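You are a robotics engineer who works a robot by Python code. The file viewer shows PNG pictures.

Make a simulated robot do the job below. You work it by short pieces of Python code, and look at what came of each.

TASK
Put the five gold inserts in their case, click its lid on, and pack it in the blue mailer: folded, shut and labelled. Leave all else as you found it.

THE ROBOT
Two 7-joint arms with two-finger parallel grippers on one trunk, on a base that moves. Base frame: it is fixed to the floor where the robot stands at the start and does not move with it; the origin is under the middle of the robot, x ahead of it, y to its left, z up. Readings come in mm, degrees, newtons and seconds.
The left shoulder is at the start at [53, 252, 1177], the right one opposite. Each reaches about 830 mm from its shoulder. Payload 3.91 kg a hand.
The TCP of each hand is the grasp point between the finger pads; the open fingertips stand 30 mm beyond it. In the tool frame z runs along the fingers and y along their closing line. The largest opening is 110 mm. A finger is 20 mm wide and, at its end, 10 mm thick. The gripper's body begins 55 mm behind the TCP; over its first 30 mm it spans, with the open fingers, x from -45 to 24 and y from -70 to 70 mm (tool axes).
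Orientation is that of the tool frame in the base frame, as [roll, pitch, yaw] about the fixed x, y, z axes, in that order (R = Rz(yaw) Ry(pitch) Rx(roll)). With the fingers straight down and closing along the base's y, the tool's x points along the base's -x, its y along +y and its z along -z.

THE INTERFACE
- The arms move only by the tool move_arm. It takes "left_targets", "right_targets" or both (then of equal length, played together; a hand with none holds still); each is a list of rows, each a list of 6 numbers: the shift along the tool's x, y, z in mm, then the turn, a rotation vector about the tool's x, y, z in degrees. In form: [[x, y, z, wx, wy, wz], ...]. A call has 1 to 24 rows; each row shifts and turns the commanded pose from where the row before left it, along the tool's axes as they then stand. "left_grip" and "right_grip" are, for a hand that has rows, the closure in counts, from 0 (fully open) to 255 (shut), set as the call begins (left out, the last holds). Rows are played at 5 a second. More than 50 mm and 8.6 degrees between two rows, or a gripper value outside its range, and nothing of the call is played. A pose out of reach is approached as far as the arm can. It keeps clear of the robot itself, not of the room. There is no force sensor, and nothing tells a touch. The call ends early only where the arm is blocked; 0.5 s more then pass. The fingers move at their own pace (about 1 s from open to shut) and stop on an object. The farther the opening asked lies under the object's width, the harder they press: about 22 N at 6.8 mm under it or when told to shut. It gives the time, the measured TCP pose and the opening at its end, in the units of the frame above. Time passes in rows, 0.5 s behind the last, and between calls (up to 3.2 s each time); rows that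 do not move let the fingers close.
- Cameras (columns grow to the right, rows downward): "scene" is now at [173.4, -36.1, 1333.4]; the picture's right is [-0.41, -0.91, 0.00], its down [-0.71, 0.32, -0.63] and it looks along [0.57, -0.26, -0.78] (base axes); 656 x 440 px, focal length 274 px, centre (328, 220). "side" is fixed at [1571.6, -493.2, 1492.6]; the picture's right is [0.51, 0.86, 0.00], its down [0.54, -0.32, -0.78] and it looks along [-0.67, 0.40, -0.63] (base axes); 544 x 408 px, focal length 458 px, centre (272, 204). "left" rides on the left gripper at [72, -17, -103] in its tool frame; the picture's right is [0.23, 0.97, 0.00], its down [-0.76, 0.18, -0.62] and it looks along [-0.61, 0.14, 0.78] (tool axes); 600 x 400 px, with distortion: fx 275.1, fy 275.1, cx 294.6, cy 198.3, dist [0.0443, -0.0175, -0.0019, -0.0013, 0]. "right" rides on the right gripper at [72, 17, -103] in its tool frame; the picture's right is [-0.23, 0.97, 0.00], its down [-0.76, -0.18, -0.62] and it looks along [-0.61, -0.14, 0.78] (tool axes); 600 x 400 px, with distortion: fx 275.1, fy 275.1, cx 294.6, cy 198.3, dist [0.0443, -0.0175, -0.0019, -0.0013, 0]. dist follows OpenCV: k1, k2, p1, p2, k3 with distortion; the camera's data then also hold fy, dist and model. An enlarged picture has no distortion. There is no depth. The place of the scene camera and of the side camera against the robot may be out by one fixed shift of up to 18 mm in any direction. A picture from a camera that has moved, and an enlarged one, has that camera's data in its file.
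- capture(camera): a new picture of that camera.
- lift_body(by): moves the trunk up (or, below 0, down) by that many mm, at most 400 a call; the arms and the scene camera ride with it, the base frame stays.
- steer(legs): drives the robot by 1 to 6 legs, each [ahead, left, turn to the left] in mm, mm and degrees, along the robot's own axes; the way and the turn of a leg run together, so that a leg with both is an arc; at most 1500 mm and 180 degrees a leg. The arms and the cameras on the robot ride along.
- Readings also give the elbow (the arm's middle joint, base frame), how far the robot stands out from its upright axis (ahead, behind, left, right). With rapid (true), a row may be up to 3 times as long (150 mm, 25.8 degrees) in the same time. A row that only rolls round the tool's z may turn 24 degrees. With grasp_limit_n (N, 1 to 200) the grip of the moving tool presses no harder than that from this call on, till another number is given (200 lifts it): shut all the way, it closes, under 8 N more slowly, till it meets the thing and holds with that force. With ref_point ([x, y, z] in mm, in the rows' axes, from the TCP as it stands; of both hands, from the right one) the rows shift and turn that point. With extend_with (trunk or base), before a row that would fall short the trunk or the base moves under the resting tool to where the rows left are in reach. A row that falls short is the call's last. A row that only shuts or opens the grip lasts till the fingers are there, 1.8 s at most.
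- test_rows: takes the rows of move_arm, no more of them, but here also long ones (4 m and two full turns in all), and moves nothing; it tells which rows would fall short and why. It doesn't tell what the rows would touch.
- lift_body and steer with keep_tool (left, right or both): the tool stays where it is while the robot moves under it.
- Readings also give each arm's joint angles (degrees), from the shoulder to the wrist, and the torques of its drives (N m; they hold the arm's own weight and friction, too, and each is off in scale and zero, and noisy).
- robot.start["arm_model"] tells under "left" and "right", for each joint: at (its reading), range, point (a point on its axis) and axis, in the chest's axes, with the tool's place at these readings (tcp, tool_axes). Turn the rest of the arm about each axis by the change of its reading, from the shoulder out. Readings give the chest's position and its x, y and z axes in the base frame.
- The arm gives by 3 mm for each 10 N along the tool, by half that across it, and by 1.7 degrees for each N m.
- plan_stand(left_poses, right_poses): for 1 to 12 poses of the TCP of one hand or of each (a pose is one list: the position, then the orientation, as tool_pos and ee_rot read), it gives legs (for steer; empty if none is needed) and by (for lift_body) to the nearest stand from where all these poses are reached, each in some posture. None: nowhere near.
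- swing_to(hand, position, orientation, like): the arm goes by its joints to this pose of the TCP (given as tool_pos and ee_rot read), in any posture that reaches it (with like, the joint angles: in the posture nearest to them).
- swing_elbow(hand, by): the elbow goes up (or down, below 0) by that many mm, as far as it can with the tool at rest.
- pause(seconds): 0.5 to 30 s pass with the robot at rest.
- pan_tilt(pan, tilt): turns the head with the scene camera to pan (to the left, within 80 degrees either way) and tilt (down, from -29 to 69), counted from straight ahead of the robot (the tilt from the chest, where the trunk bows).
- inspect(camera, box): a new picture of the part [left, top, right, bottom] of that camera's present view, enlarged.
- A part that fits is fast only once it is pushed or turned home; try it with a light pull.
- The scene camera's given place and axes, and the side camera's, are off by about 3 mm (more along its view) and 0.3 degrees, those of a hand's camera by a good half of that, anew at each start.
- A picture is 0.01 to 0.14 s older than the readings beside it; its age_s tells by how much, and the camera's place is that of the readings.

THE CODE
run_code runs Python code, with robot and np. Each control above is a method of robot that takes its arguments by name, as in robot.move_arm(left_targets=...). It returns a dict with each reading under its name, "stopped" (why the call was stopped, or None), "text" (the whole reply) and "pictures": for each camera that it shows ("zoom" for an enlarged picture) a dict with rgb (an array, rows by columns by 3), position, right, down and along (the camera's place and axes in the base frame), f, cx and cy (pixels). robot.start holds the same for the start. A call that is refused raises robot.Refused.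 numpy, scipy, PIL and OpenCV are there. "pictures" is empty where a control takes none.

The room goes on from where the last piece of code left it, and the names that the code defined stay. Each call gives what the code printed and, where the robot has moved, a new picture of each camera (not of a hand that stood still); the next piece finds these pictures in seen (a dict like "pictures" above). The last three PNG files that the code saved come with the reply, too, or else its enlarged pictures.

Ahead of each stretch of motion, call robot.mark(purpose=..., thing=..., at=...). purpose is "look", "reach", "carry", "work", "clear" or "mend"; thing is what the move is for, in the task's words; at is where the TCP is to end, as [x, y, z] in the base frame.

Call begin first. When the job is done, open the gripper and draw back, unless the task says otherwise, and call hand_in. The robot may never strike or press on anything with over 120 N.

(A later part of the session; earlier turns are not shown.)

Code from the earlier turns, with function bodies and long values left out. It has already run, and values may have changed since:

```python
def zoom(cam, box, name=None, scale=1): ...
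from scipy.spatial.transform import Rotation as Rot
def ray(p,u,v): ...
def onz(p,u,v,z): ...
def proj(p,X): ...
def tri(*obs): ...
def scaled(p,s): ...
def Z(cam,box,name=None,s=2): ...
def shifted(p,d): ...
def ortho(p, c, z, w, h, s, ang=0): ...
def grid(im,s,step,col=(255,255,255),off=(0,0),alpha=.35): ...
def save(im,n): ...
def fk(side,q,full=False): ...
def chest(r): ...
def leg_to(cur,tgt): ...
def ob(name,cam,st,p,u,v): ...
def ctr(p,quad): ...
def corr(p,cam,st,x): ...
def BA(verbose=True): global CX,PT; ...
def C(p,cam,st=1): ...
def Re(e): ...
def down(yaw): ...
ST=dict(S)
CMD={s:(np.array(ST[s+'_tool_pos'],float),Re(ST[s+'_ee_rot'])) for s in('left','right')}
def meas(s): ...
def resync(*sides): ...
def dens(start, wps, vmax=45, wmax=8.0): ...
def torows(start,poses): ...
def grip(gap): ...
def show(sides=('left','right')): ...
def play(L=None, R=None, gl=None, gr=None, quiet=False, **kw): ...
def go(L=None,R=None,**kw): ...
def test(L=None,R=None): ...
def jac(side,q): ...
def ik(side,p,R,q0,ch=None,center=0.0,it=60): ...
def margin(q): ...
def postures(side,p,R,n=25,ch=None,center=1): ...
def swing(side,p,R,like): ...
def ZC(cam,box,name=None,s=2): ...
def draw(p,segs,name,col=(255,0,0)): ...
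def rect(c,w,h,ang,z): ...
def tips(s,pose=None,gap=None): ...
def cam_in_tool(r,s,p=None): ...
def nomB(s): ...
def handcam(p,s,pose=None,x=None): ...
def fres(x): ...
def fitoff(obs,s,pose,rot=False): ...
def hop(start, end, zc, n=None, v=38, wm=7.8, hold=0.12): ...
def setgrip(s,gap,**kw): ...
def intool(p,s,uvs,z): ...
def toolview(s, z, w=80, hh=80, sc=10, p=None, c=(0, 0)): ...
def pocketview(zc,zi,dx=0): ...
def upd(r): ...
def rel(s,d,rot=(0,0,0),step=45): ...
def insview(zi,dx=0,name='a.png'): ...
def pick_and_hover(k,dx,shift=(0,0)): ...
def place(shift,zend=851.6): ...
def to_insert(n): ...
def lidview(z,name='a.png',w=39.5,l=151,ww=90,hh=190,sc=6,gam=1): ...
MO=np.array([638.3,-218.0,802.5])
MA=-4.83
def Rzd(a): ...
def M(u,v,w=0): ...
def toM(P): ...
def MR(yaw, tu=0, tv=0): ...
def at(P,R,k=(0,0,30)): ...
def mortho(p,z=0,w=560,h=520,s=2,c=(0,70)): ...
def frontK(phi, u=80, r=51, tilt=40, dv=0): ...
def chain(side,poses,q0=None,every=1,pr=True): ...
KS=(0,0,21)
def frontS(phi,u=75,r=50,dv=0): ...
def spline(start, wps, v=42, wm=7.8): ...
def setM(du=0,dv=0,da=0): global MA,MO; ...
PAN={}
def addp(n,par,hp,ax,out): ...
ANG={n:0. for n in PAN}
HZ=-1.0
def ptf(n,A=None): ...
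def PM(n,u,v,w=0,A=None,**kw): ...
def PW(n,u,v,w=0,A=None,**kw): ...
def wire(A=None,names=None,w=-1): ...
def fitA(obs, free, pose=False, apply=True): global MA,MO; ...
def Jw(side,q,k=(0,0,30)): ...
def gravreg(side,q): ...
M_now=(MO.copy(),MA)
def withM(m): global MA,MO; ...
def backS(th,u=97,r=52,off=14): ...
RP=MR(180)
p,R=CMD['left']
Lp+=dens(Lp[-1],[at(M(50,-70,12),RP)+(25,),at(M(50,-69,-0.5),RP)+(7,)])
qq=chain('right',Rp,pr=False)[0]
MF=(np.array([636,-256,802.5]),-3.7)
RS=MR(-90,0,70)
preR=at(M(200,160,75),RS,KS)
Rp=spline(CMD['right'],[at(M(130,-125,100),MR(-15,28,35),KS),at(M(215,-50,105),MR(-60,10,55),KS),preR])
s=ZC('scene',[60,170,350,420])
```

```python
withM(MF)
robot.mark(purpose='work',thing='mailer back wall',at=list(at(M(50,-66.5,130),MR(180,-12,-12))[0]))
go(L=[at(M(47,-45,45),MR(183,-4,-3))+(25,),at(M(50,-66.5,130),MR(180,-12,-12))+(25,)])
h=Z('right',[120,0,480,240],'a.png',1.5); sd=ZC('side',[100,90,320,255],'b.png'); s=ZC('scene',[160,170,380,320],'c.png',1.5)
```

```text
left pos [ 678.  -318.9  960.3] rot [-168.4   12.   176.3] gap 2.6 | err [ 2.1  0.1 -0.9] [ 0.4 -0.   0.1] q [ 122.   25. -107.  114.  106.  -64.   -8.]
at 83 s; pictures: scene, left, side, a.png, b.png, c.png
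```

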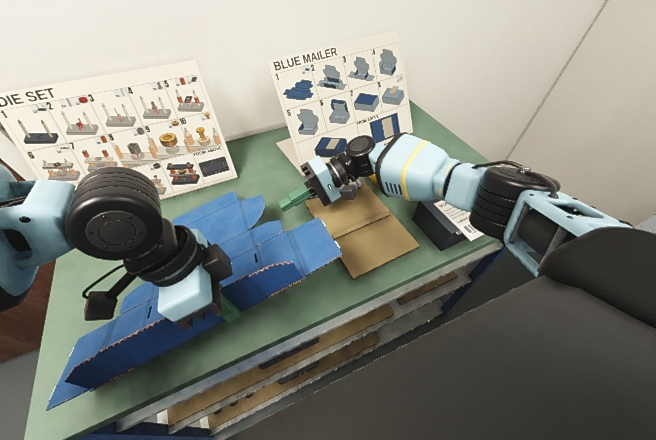

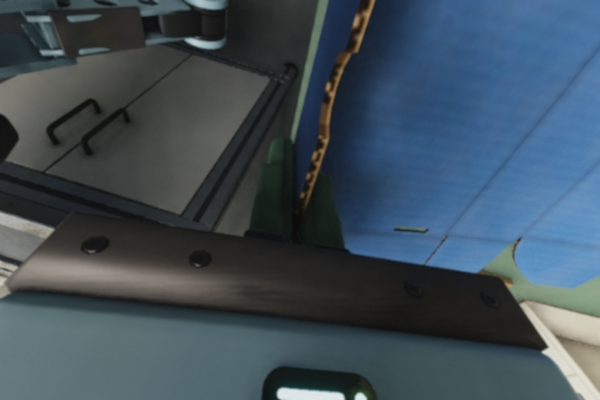

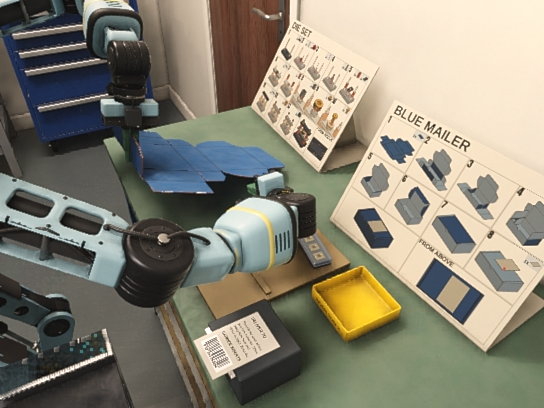

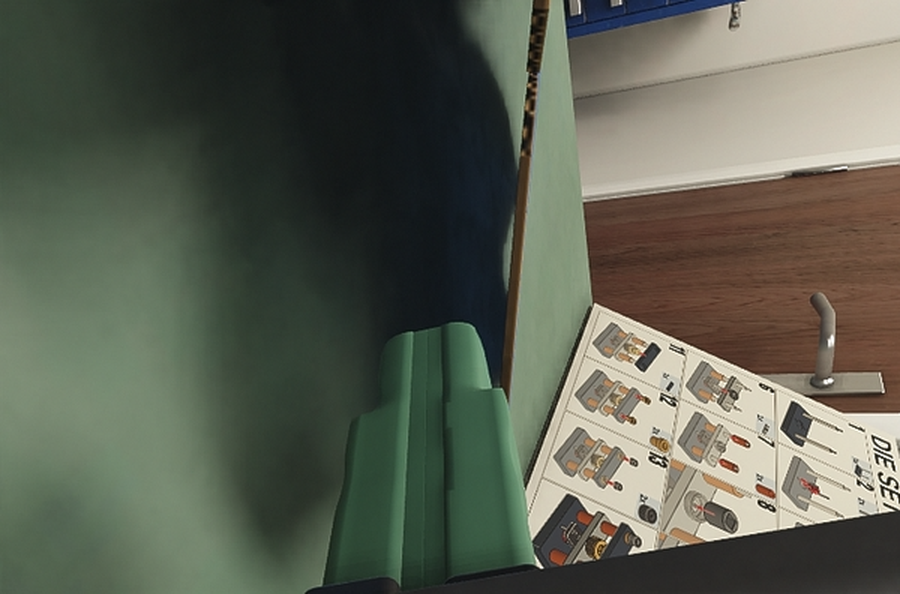

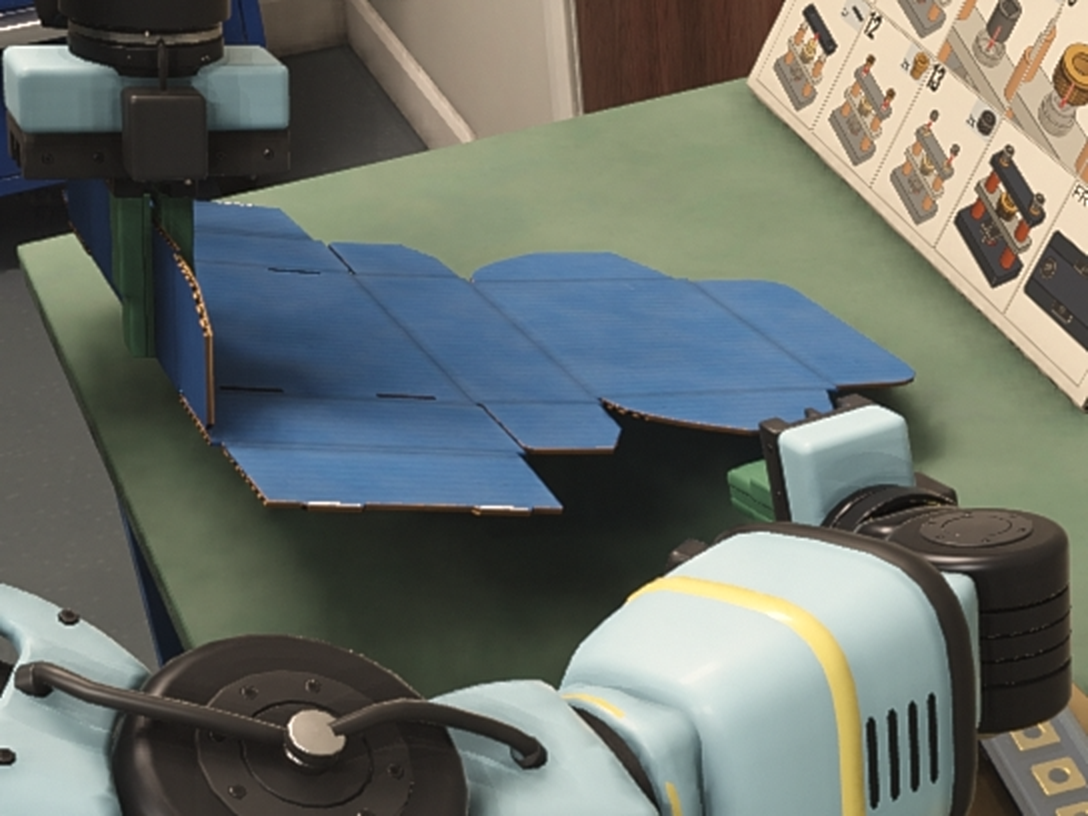

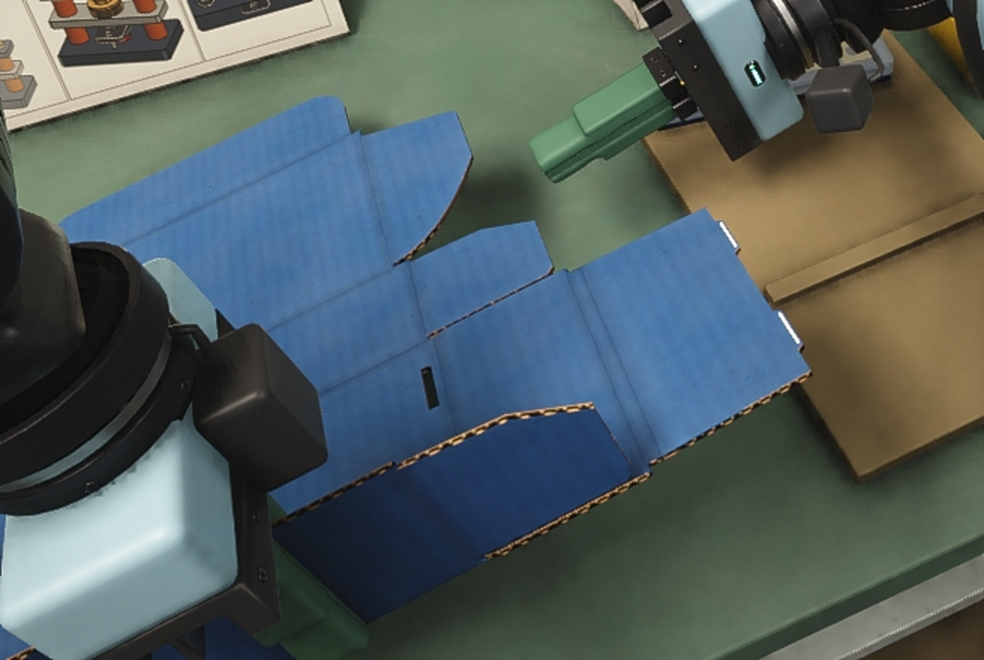

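```python
for n,a,b in [('lid hinge R',(396,264),(603,400)),('tuck hinge R',(356,133),(835,388)),('back crease R',(428,337),(478,403)),('ear corner',(533,222),(614,452)),('inner back corner',(707,208),(561,511))]:
    X,e=tri((s,*a),(sd,*b)); print(n,toM(X),e)
print(toM(onz(s,472,157,802.5+95)),toM(CMD['right'][0]+CMD['right'][1]@np.array(KS)))
```

```text
lid hinge R [109.3 122.3  77.9] [0.1, 0.1]
tuck hinge R [112.  244.8  48.6] [0.1, 0.1]
back crease R [112.2  60.9  97.4] [0.2, 0.2]
ear corner [174.4 102.8  96.5] [0.7, 0.7]
inner back corner [242.6  53.1 126.8] [0.6, 0.6]
[160.4 156.9  95. ] [200. 160.  75.]
at 83 s; pictures: none, as the robot has not moved
```

```python
robot.mark(purpose='reach',thing='mailer back wall',at=list(at(M(103,162,46),RS,KS)[0]))
go(R=[at(M(178,160,58),RS,KS),at(M(140,160,49),RS,KS),at(M(103,162,46),RS,KS)])
robot.mark(purpose='work',thing='mailer back wall',at=list(at(M(50,-66.5,0),MR(180))[0]))
Lp=dens(CMD['left'],[at(M(50,-66.5,50),MR(180,0,-2))+(25,),at(M(50,-66.5,0.5),MR(180))+(14,)])
Rp=dens(CMD['right'],[at(M(103,170,47),RS,KS)+(3,)])
play(L=Lp,R=Rp)
print(ST['right_elbow'],ST['left_elbow'])
ANG.update(front=90,back=31,feL=0,feR=0)
sd=ZC('side',[100,90,320,255]); s=ZC('scene',[100,170,380,400]); draw(sd,wire(),'a.png'); draw(s,wire(),'b.png')
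```

```text
right pos [ 768.7 -102.1  854. ] rot [109.8   0.  -93.6] gap 0.0 | err [-0.2  0.2 -1.7] [0.  0.2 0.1] q [ 79.  20. -70.  52. 136. -59.  -5.]
left pos [ 681.4 -324.7  833.6] rot [179.1   0.  176.4] gap 2.6 | err [-0.2  0.9  0.6] [ 0.9 -0.1  0.1] q [ 115.   11. -121.  111.   80.  -60.   12.]
right pos [769.5 -95.  856.2] rot [109.7   0.2 -93.7] gap 0.0 | err [ 0.1 -0.7 -0.5] [0.2 0.3 0. ] q [ 79.  19. -69.  48. 136. -61.  -6.]
[1037.7, -385.6, 1013.3] [418.1, -285.8, 1177.8]
at 86 s; pictures: scene, right, left, side, a.png, b.png
```

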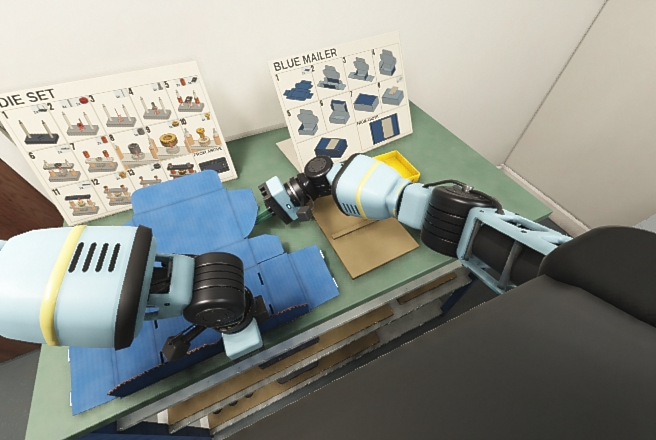

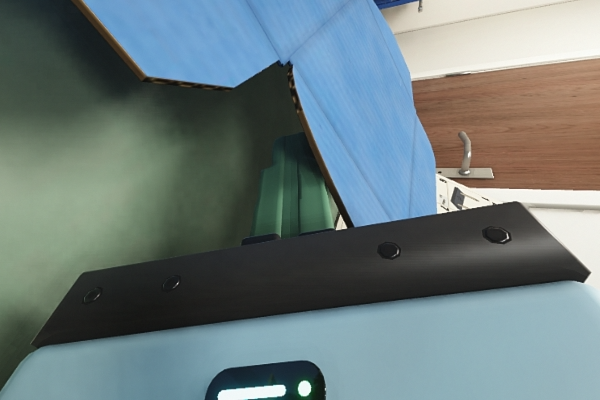

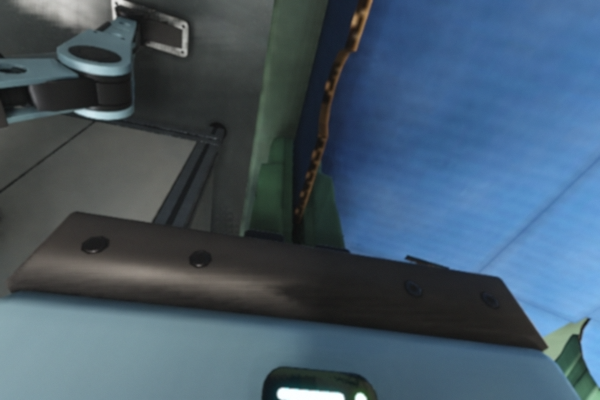

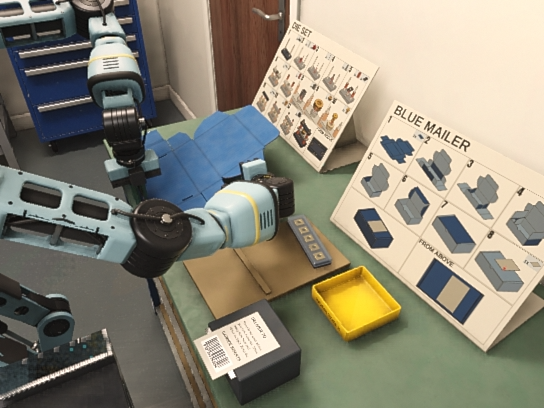

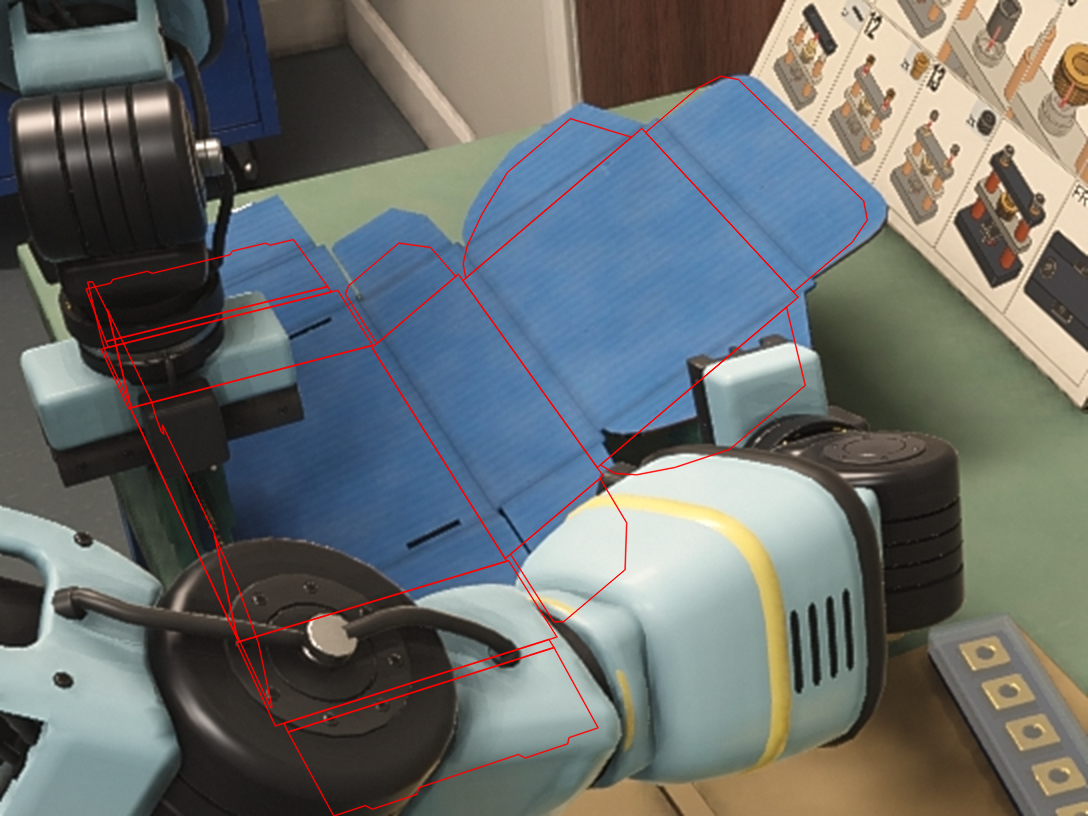

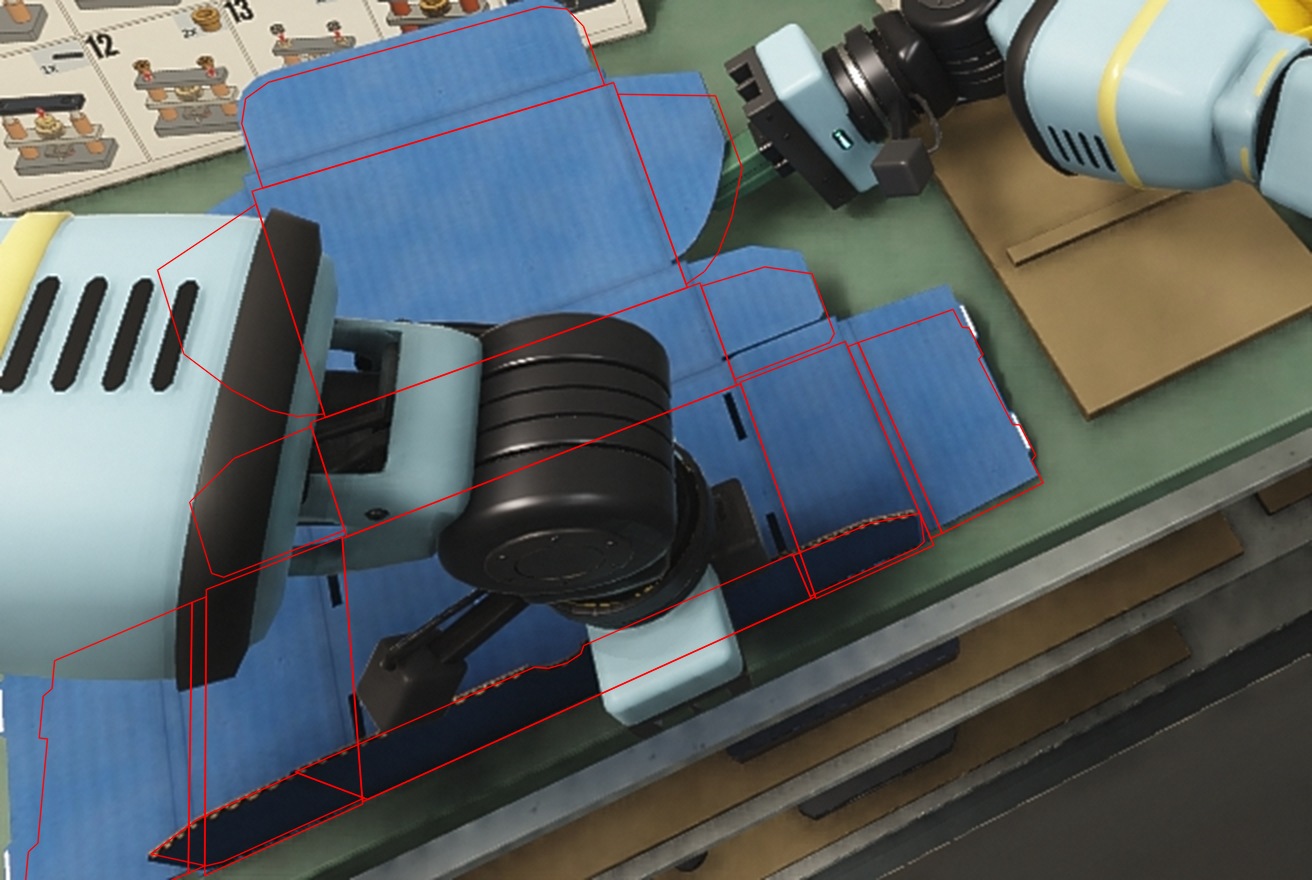

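```python
RP=MR(180)
robot.mark(purpose='work',thing='mailer back wall',at=list(at(M(50,-43,-2.5),RP)[0]))
go(L=[at(M(50,-62,8),RP),at(M(50,-52,14),RP),at(M(50,-43,15),MR(180,-2)),at(M(50,-43,7),MR(180,-2)),at(M(50,-43,1),MR(180,-2)),at(M(50,-43,-2.5),MR(180,-2))],gl=50)
sd=ZC('side',[100,90,320,255]); s=ZC('scene',[100,170,380,400]); draw(sd,wire(),'a.png'); draw(s,wire(),'b.png')
```

```text
left pos [ 683.6 -301.3  836.9] rot [-179.    -0.1  176.4] gap 50.2 | err [ 0.4 -0.2  6.9] [1.  0.  0.1] q [ 115.   12. -120.  105.   85.  -61.    4.]
at 88 s; pictures: scene, left, side, a.png, b.png
```

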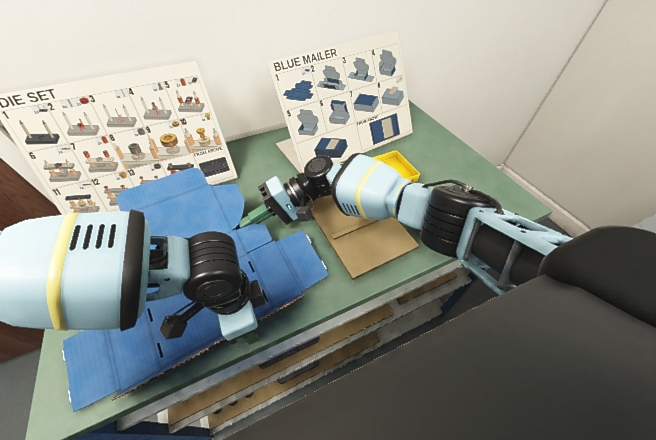

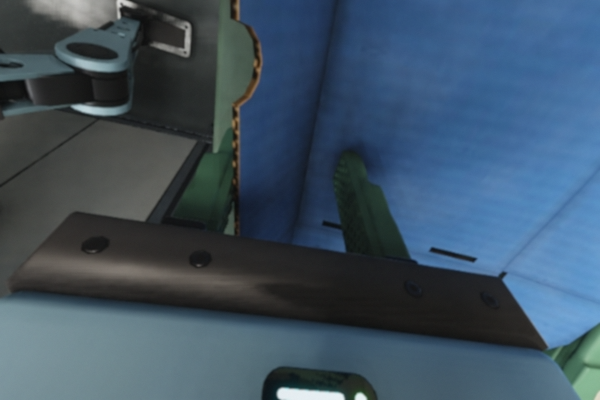

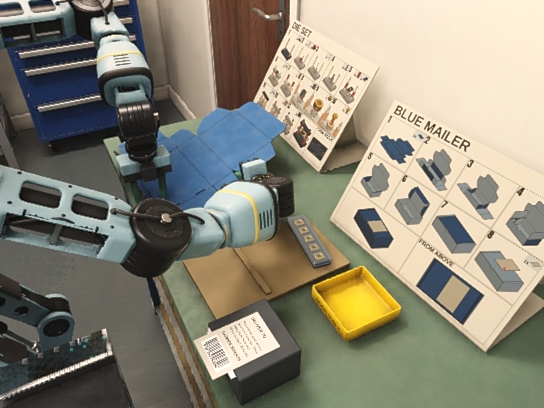

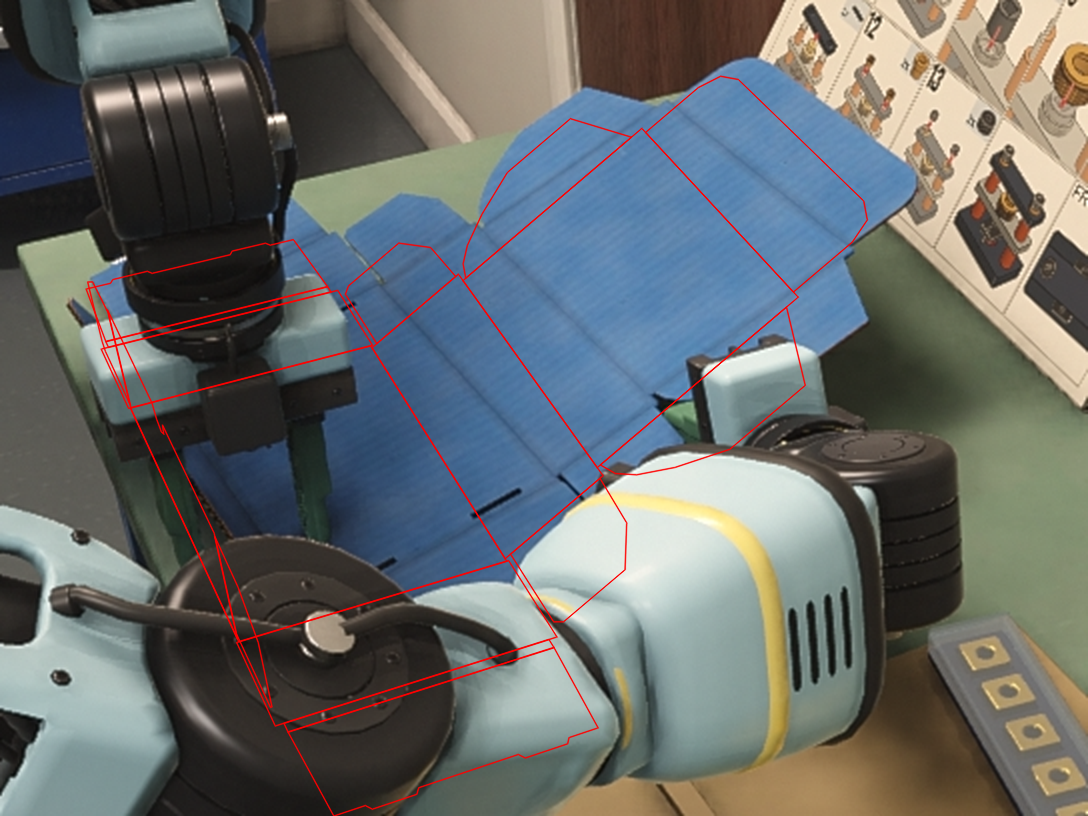

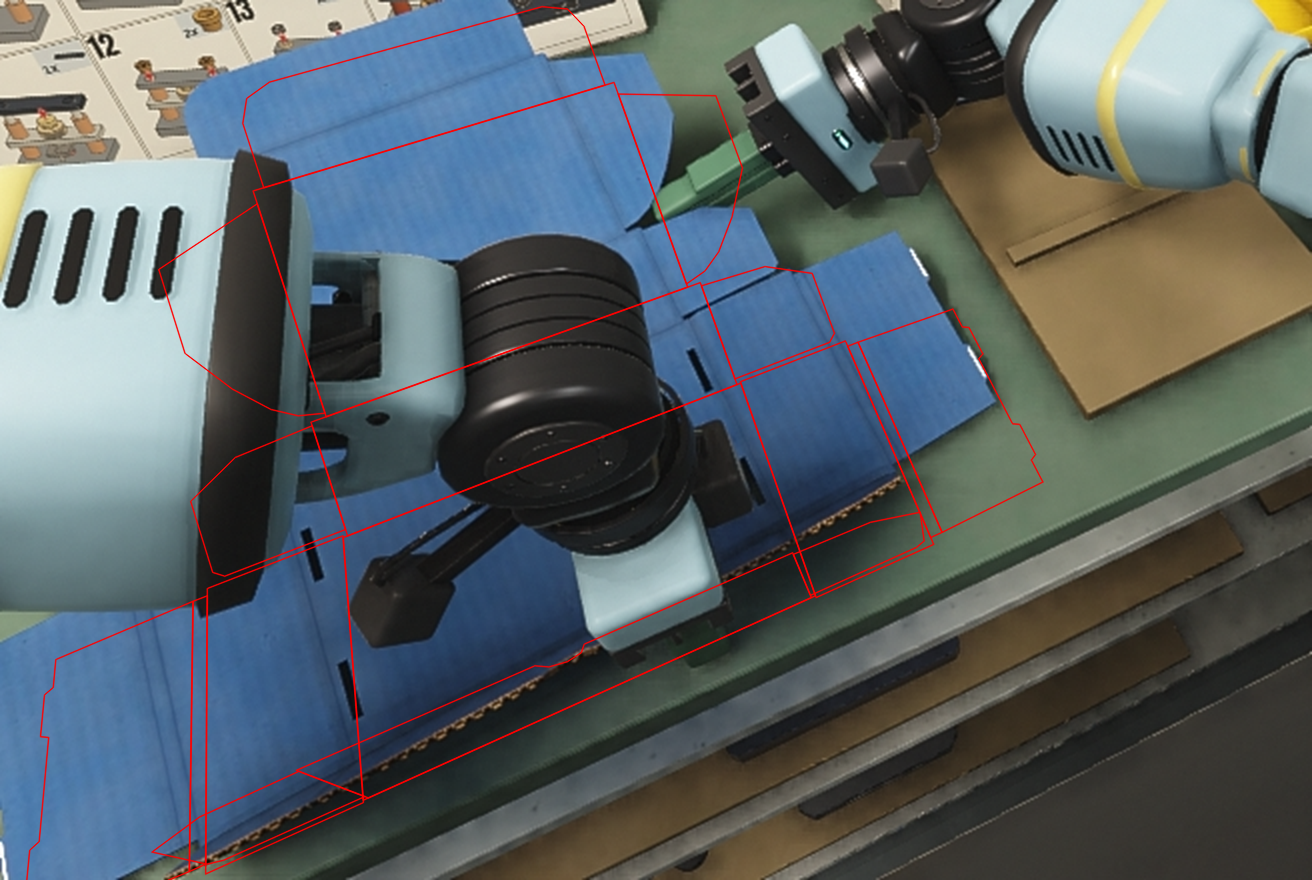

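```python
ANG['pitch']=0.;ANG['roll']=0.;ANG['lift']=0.
def ptf(n,A=None):
    A=A or ANG; par,hp,ax,_=PAN[n]
    if par is None:
        R=Rot.from_euler('xy',[A['pitch'],A['roll']],degrees=True).as_matrix(); h=np.array([0,-66.5,HZ]); return R,h-R@h+[0,0,A['lift']]
    R,t=ptf(par,A); Ri=Rot.from_rotvec(np.r_[ax,0]*np.radians(A[n])).as_matrix(); h=np.r_[hp,HZ]
    return R@Ri,R@(h-Ri@h)+t
ANG.update(pitch=10,back=15,front=75)
fitA([(s,'base',(101.8,35,0),(699,369)),(s,'base',(101.8,-35,0),(753,481)),(s,'base',(-101.8,35,0),(313,555)),(s,'base',(-101.8,-35,0),(350,689)),(sd,'base',(101.8,35,0),(496,503)),
(s,'lid',(97.8,130.5,0),(627,230)),(sd,'lid',(97.8,130.5,0),(652,396)),(s,'lid',(97.8,259,0),(545,56)),(sd,'lid',(97.8,259,0),(850,246)),(sd,'lid',(-97.8,259,0),(671,102)),(sd,'lid',(-97.8,130.5,0),(484,229)),
(s,'inR',(239,61,0),(897,232)),(s,'inR',(239,-61,0),(995,404)),(s,'feR',(167.5,-112),(899,480)),(s,'flR',(150.5,233,0),(643,55)),(sd,'flR',(150.5,233,0),(867,321))],['pitch','back','lid','front','flR'],True)
print(MO,MA)
def tipM(s_,k=(0,0,30),m=True):
    p,R=meas(s_) if m else CMD[s_]; return toM(p+R@np.array(k,float))
print(tipM('left',(0,30,30)),tipM('left',(0,-30,30)),tipM('right',KS)); print(ST['left_joint torques'])
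draw(s,wire(),'b.png')
```

```text
{'pitch': 11.9, 'back': 6.9, 'lid': 1.9, 'front': 72.1, 'flR': 4.6} pose [-8.8 27.8  5.6] res [ 0.3  0.9 -1.   0.2 -1.  -0.1 -0.4  0.4  0.1  0.   0.1  1.2  0.5  0.2 -0.4 -2.1  2.5  2.4 -1.9 -1.  -0.7 -0.4 -0.5  0.7  0.4  0.6  1.5 -0.7  0.
 -0.8  0.9  0.1]
[ 629.  -227.7  802.5] 1.929326282324416
[ 54.9 -46.    3.9] [  49.1 -105.8    4.9] [125.1 129.9  46.3]
[10.68, -1.43, 2.27, 0.43, 0.06, 0.7, 0.12]
at 88 s; pictures: b.png
```

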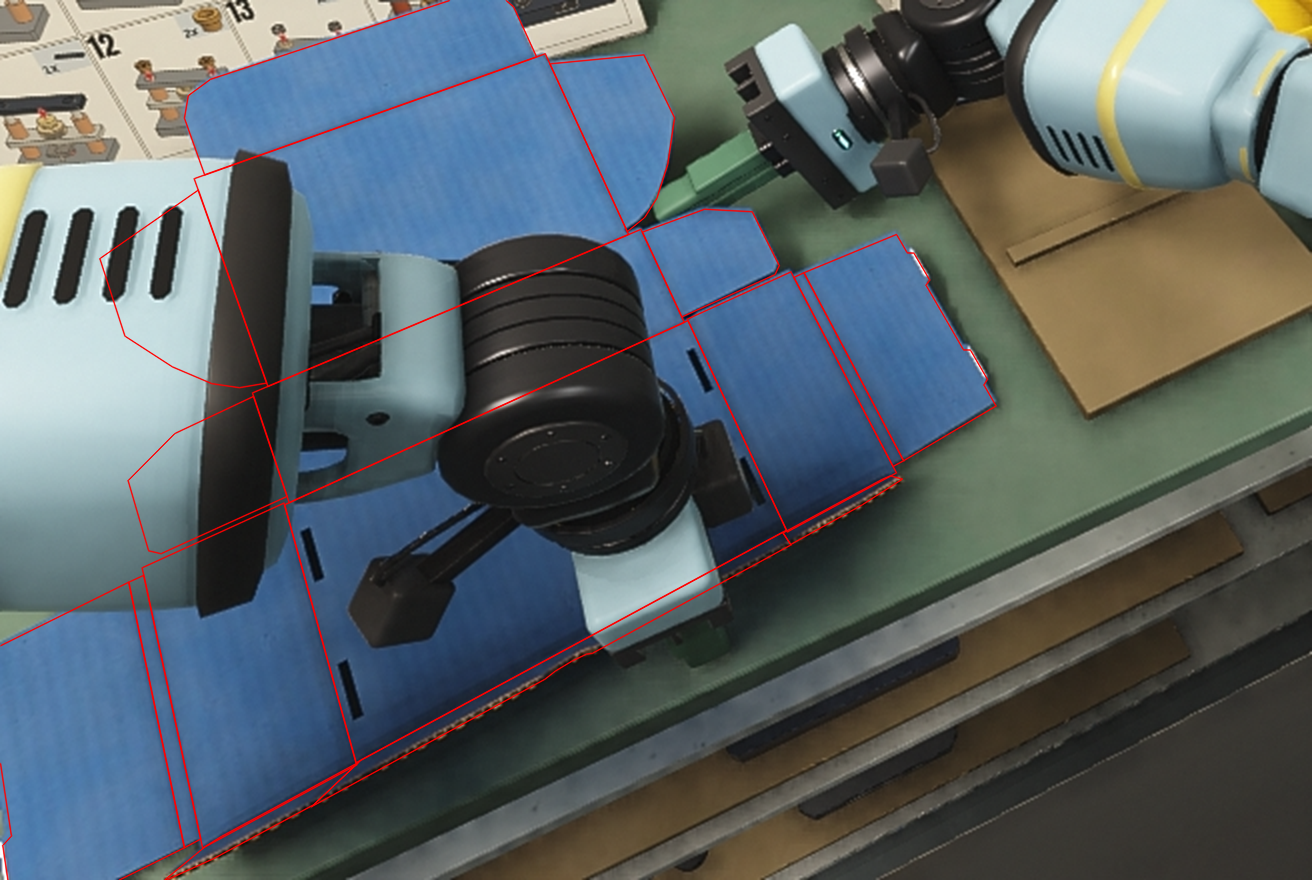

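```python
robot.mark(purpose='mend',thing='mailer back wall',at=list(at(M(52,-66.5,7),MR(180))[0]))
go(L=[at(M(52,-72,8),MR(178)),at(M(52,-66.5,8),MR(180))],quiet=True)
setgrip('left',0)
UL=52; WL=7.5   # pinch point in the blank's frame: fingertips WL above the base
l1=[CMD['left']]*2+dens(CMD['left'],[at(M(UL,-66.5,30),MR(180,-2,-1))+(12,)])
withM(MF); RS=MR(-90,0,70)
l2=dens(l1[-1],[at(M(50,-66.5,130+WL),MR(180,-12,-12))+(25,)])
p,R=CMD['right']
r1=dens(CMD['right'],[(p-R[:,2]*45+[0,0,-8],R,25),at(M(195,168,62),RS,KS)+(30,)])
play(L=l1+l2,R=r1)
sd=ZC('side',[100,90,320,255],'a.png',1.5); s=ZC('scene',[160,170,380,320],'b.png',1.5)
```

```text
left pos [ 683.8 -291.8  840.1] rot [ 179.8    0.1 -178.3] gap 3.0 | err [ 0.6  0.6 -0.4] [ 0.2 -0.1 -0.2] q [ 116.   12. -120.  105.   85.  -61.   10.]
left pos [ 677.7 -319.5  969.3] rot [-168.2   11.9  176.5] gap 2.9 | err [ 1.8 -0.5  0.6] [0.2 0.1 0.2] q [ 124.   25. -106.  114.  108.  -65.   -8.]
right pos [ 861.2 -101.   871.1] rot [110.    0.  -93.6] gap 0.0 | err [ 0.1  1.2 -0.6] [-0.   0.   0.1] q [ 80.  29. -68.  52. 138. -68.  -7.]
at 92 s; pictures: scene, right, left, side, a.png, b.png
```

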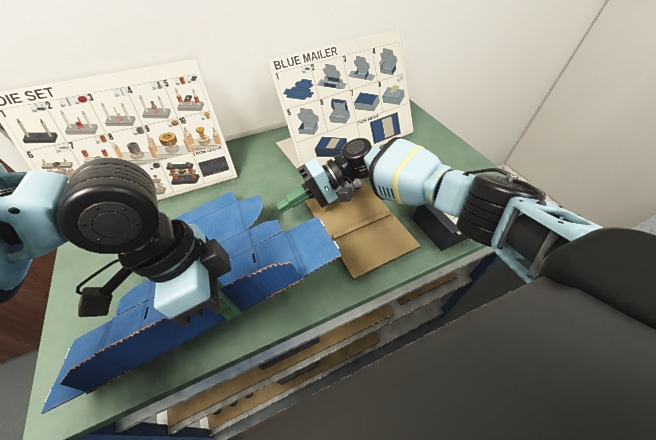

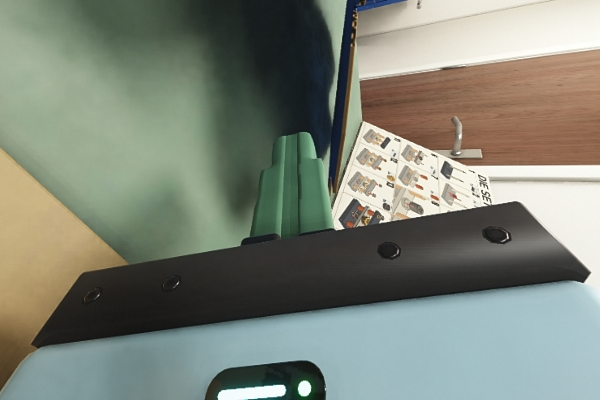

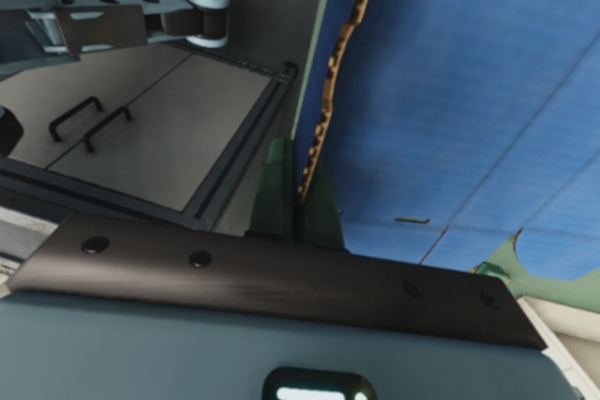

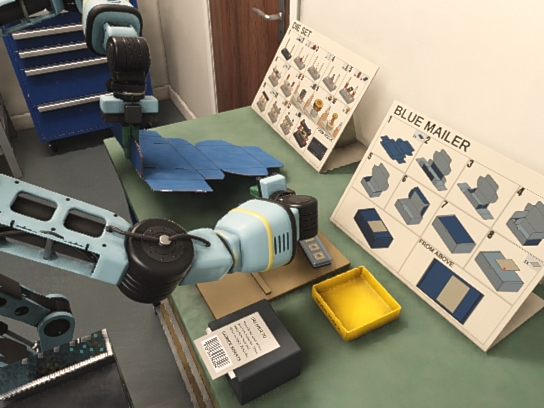

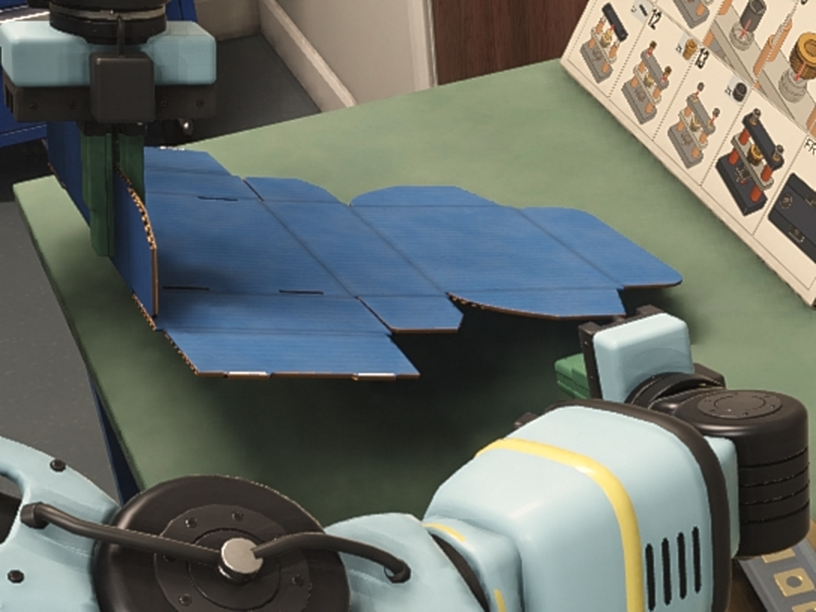

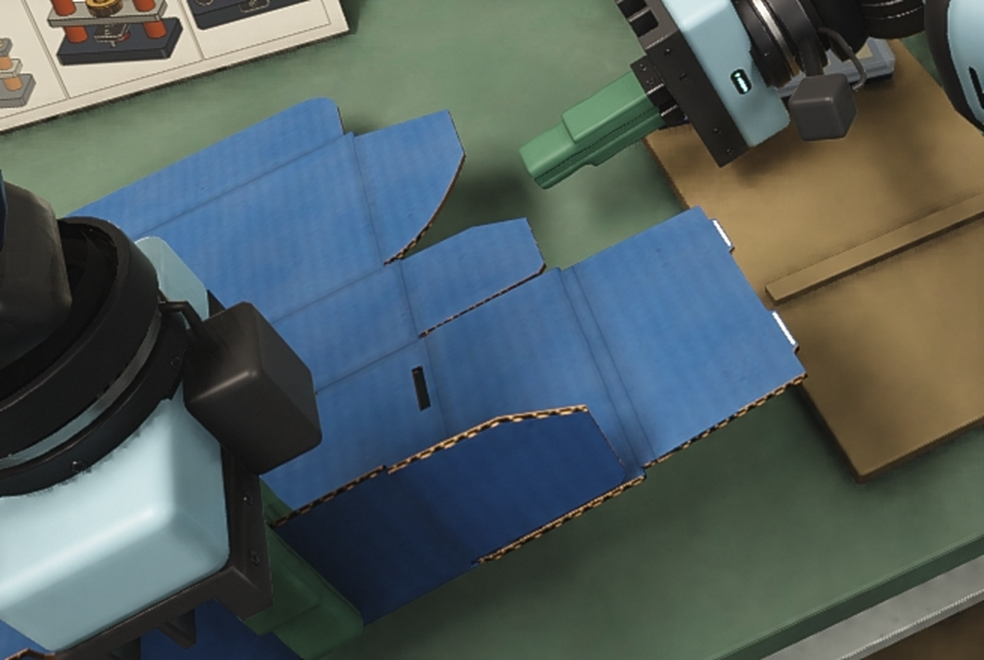

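```python
robot.mark(purpose='reach',thing='mailer back wall',at=list(at(M(94,170,45),RS,KS)[0]))
go(R=[at(M(165,168,54),RS,KS),at(M(130,168,47),RS,KS),at(M(94,170,45),RS,KS)],quiet=True)
robot.mark(purpose='work',thing='mailer back wall',at=list(at(M(50,-66.5,7),MR(180))[0]))
go(L=[at(M(52,-66.5,55),MR(180,0,-2))+(25,),at(M(52,-67.3,7),MR(180,6))+(14,)],quiet=True)
setgrip('left',36)
print(ST['right_elbow'])
ANG.update(pitch=13,back=3,lid=0,front=72,flR=10)
sd=ZC('side',[100,90,320,255]); s=ZC('scene',[100,170,380,400]); draw(sd,wire(),'a.png'); draw(s,wire(),'b.png')
```

```text
left pos [ 685.4 -331.4  837. ] rot [173.9   0.1 176.1] gap 35.7 | err [ 2.1 -1.8 -2.3] [ 0.1 -0.1 -0.2] q [ 117.   10. -123.  115.   73.  -61.   20.]
[1035.8, -385.9, 1006.9]
at 95 s; pictures: scene, right, left, side, a.png, b.png
```

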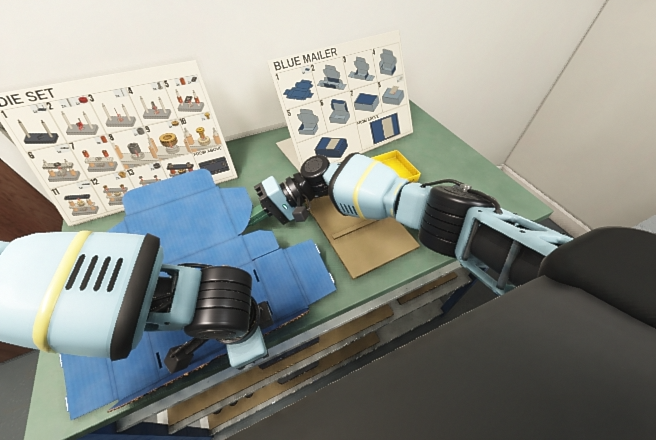

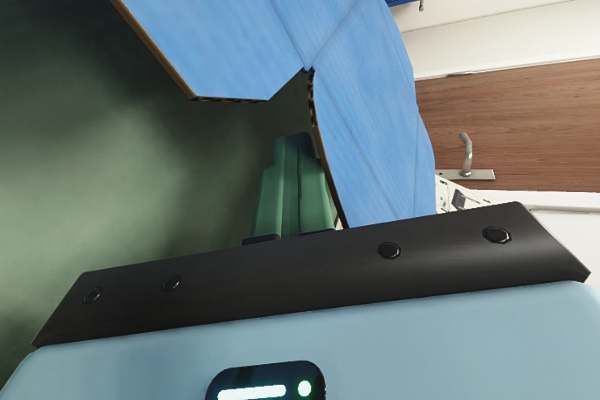

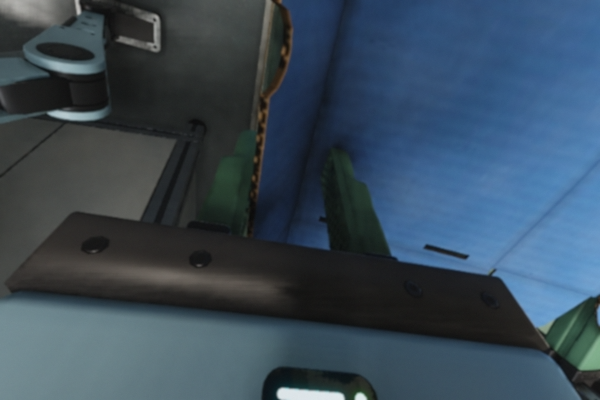

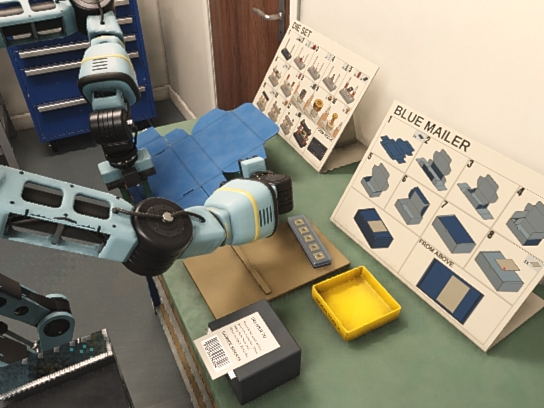

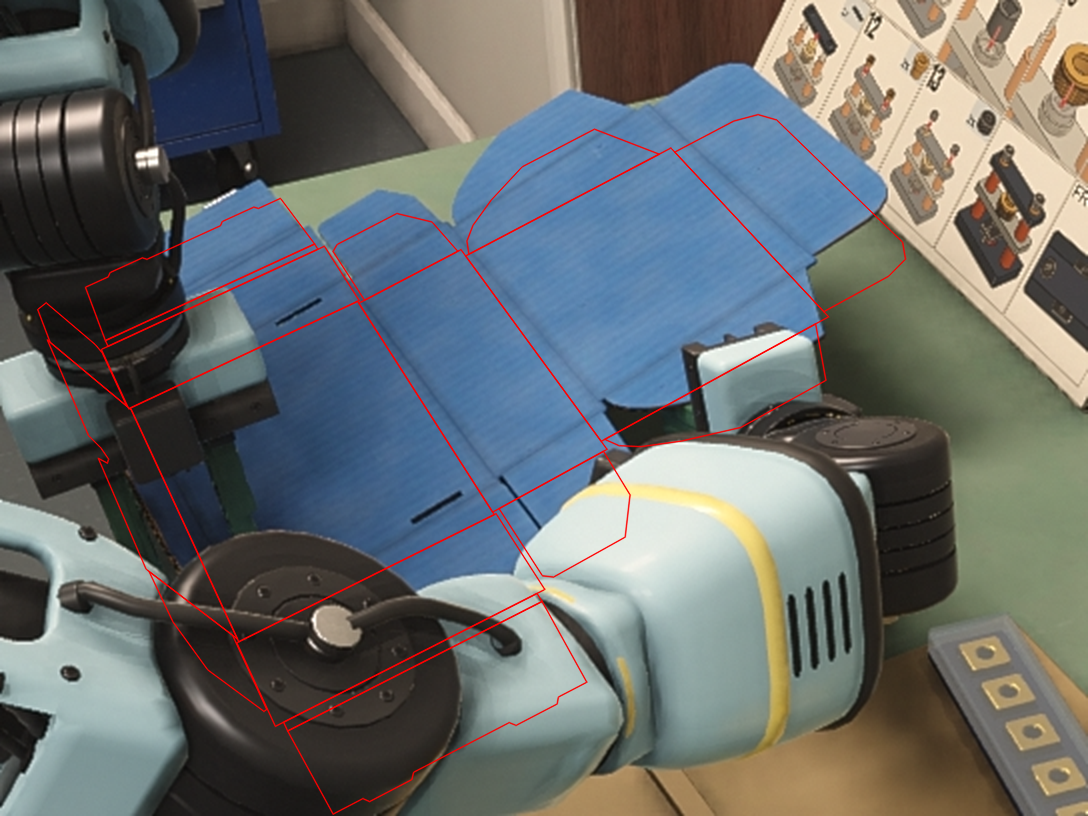

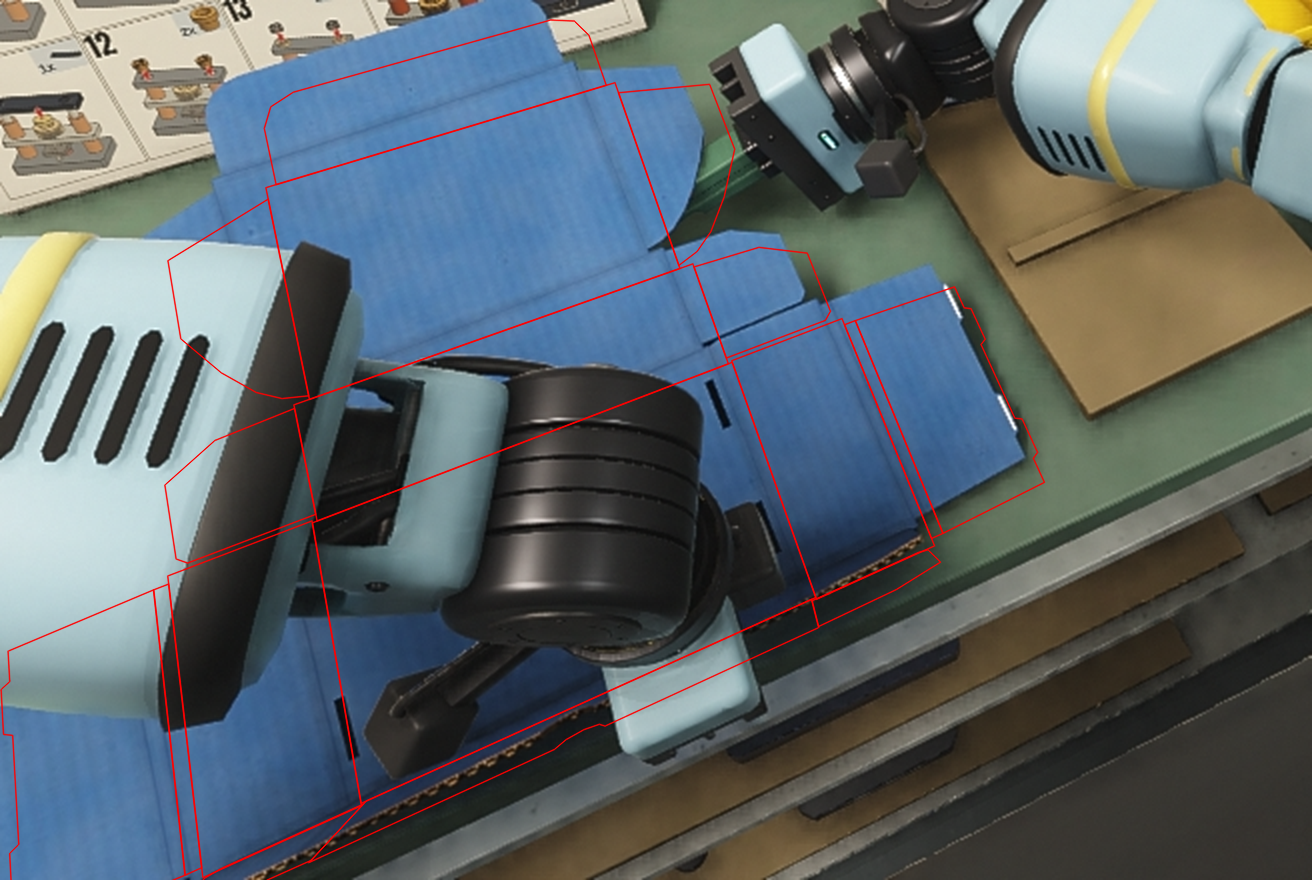

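```python
fitA([(s,'base',(101.8,35,0),(719,404)),(s,'base',(-101.8,-35,0),(346,728)),(sd,'base',(101.8,35,0),(437,507)),(sd,'base',(-101.8,35,0),(298,312)),
(s,'lid',(97.8,130.5,0),(648,250)),(sd,'lid',(97.8,130.5,0),(602,399)),(s,'lid',(97.8,259,0),(574,63)),(sd,'lid',(97.8,259,0),(816,260)),(sd,'lid',(-97.8,259,0),(654,106)),(sd,'lid',(-97.8,130.5,0),(455,226)),(s,'lid',(-97.8,259,0),(214,180)),
(s,'inR',(239,61,0),(932,265)),(s,'inR',(239,-61,0),(1026,457)),(s,'feR',(167.5,-112),(921,538)),(s,'flR',(150.5,233,0),(677,67)),(sd,'flR',(150.5,233,0),(828,319))],['pitch','back','lid','front','flR'],True)
print(MO,MA,tipM('right',KS),tipM('left'))
RH=MR(-90,30)
p,R=CMD['left']
Lp=spline(CMD['left'],[(p+[0,-4,62],R),at(M(45,-55,92),MR(-160,12)),at(M(28,-50,80),MR(-100,26)),at(M(25,-36,42),RH),at(M(25,-24,20),RH)],v=35)
Lq=[at(M(25,-22,w_),RH) for w_ in (14,9,4,0,-5)]
print(len(Lp),chain('left',Lp+Lq,every=4)); print(test(L=(Lp+Lq)[1::2]))
```

```text
{'pitch': 17.9, 'back': 0.2, 'lid': 0.7, 'front': 78.4, 'flR': 10.6} pose [-6.5  6.1  2.4] res [-0.3 -0.2  0.1 -0.6  0.6  0.7  0.7 -1.2  1.1  0.7  0.5  0.9  0.9 -0.4  2.1  2.1 -2.1 -1.  -0.9 -1.3 -0.9 -0.5 -0.9 -0.5 -0.9  1.1  0.9 -0.4 -2.1
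 -2.7 -3.   3.7]
[ 629.9 -249.5  802.5] -1.320806763705951 [109.2 160.1  47.6] [ 57.5 -77.4   4.7]
0 [ 116.   14. -114.  118.   75.  -70.   19.] 0.0 elbow [-224.  -42.  380.] wrist [  54. -101.  260.]
4 [ 112.   20. -103.  123.   69.  -82.   46.] 0.0 elbow [-257.  -48.  364.] wrist [  39. -108.  302.]
8 [ 109.   21. -103.  127.   58.  -87.   80.] 0.0 elbow [-265.  -51.  346.] wrist [  28. -130.  290.]
12 [ 103.   21. -108.  127.   43.  -91.  112.] 0.0 elbow [-262.  -55.  311.] wrist [  26. -145.  244.]
16 [  92.   22. -105.  121.   33.  -90.  109.] 0.0 elbow [-271.  -73.  257.] wrist [  25. -132.  195.]
18 [  89.   23. -104.  120.   31.  -90.  107.] 0.0 elbow [-274.  -80.  243.] wrist [  25. -132.  186.]
14 (array([  89.4,   22.6, -103.8,  119.6,   31. ,  -90.4,  106.8]), np.float64(0.0), 15)
every row is in reach
at 95 s; pictures: scene, side
```

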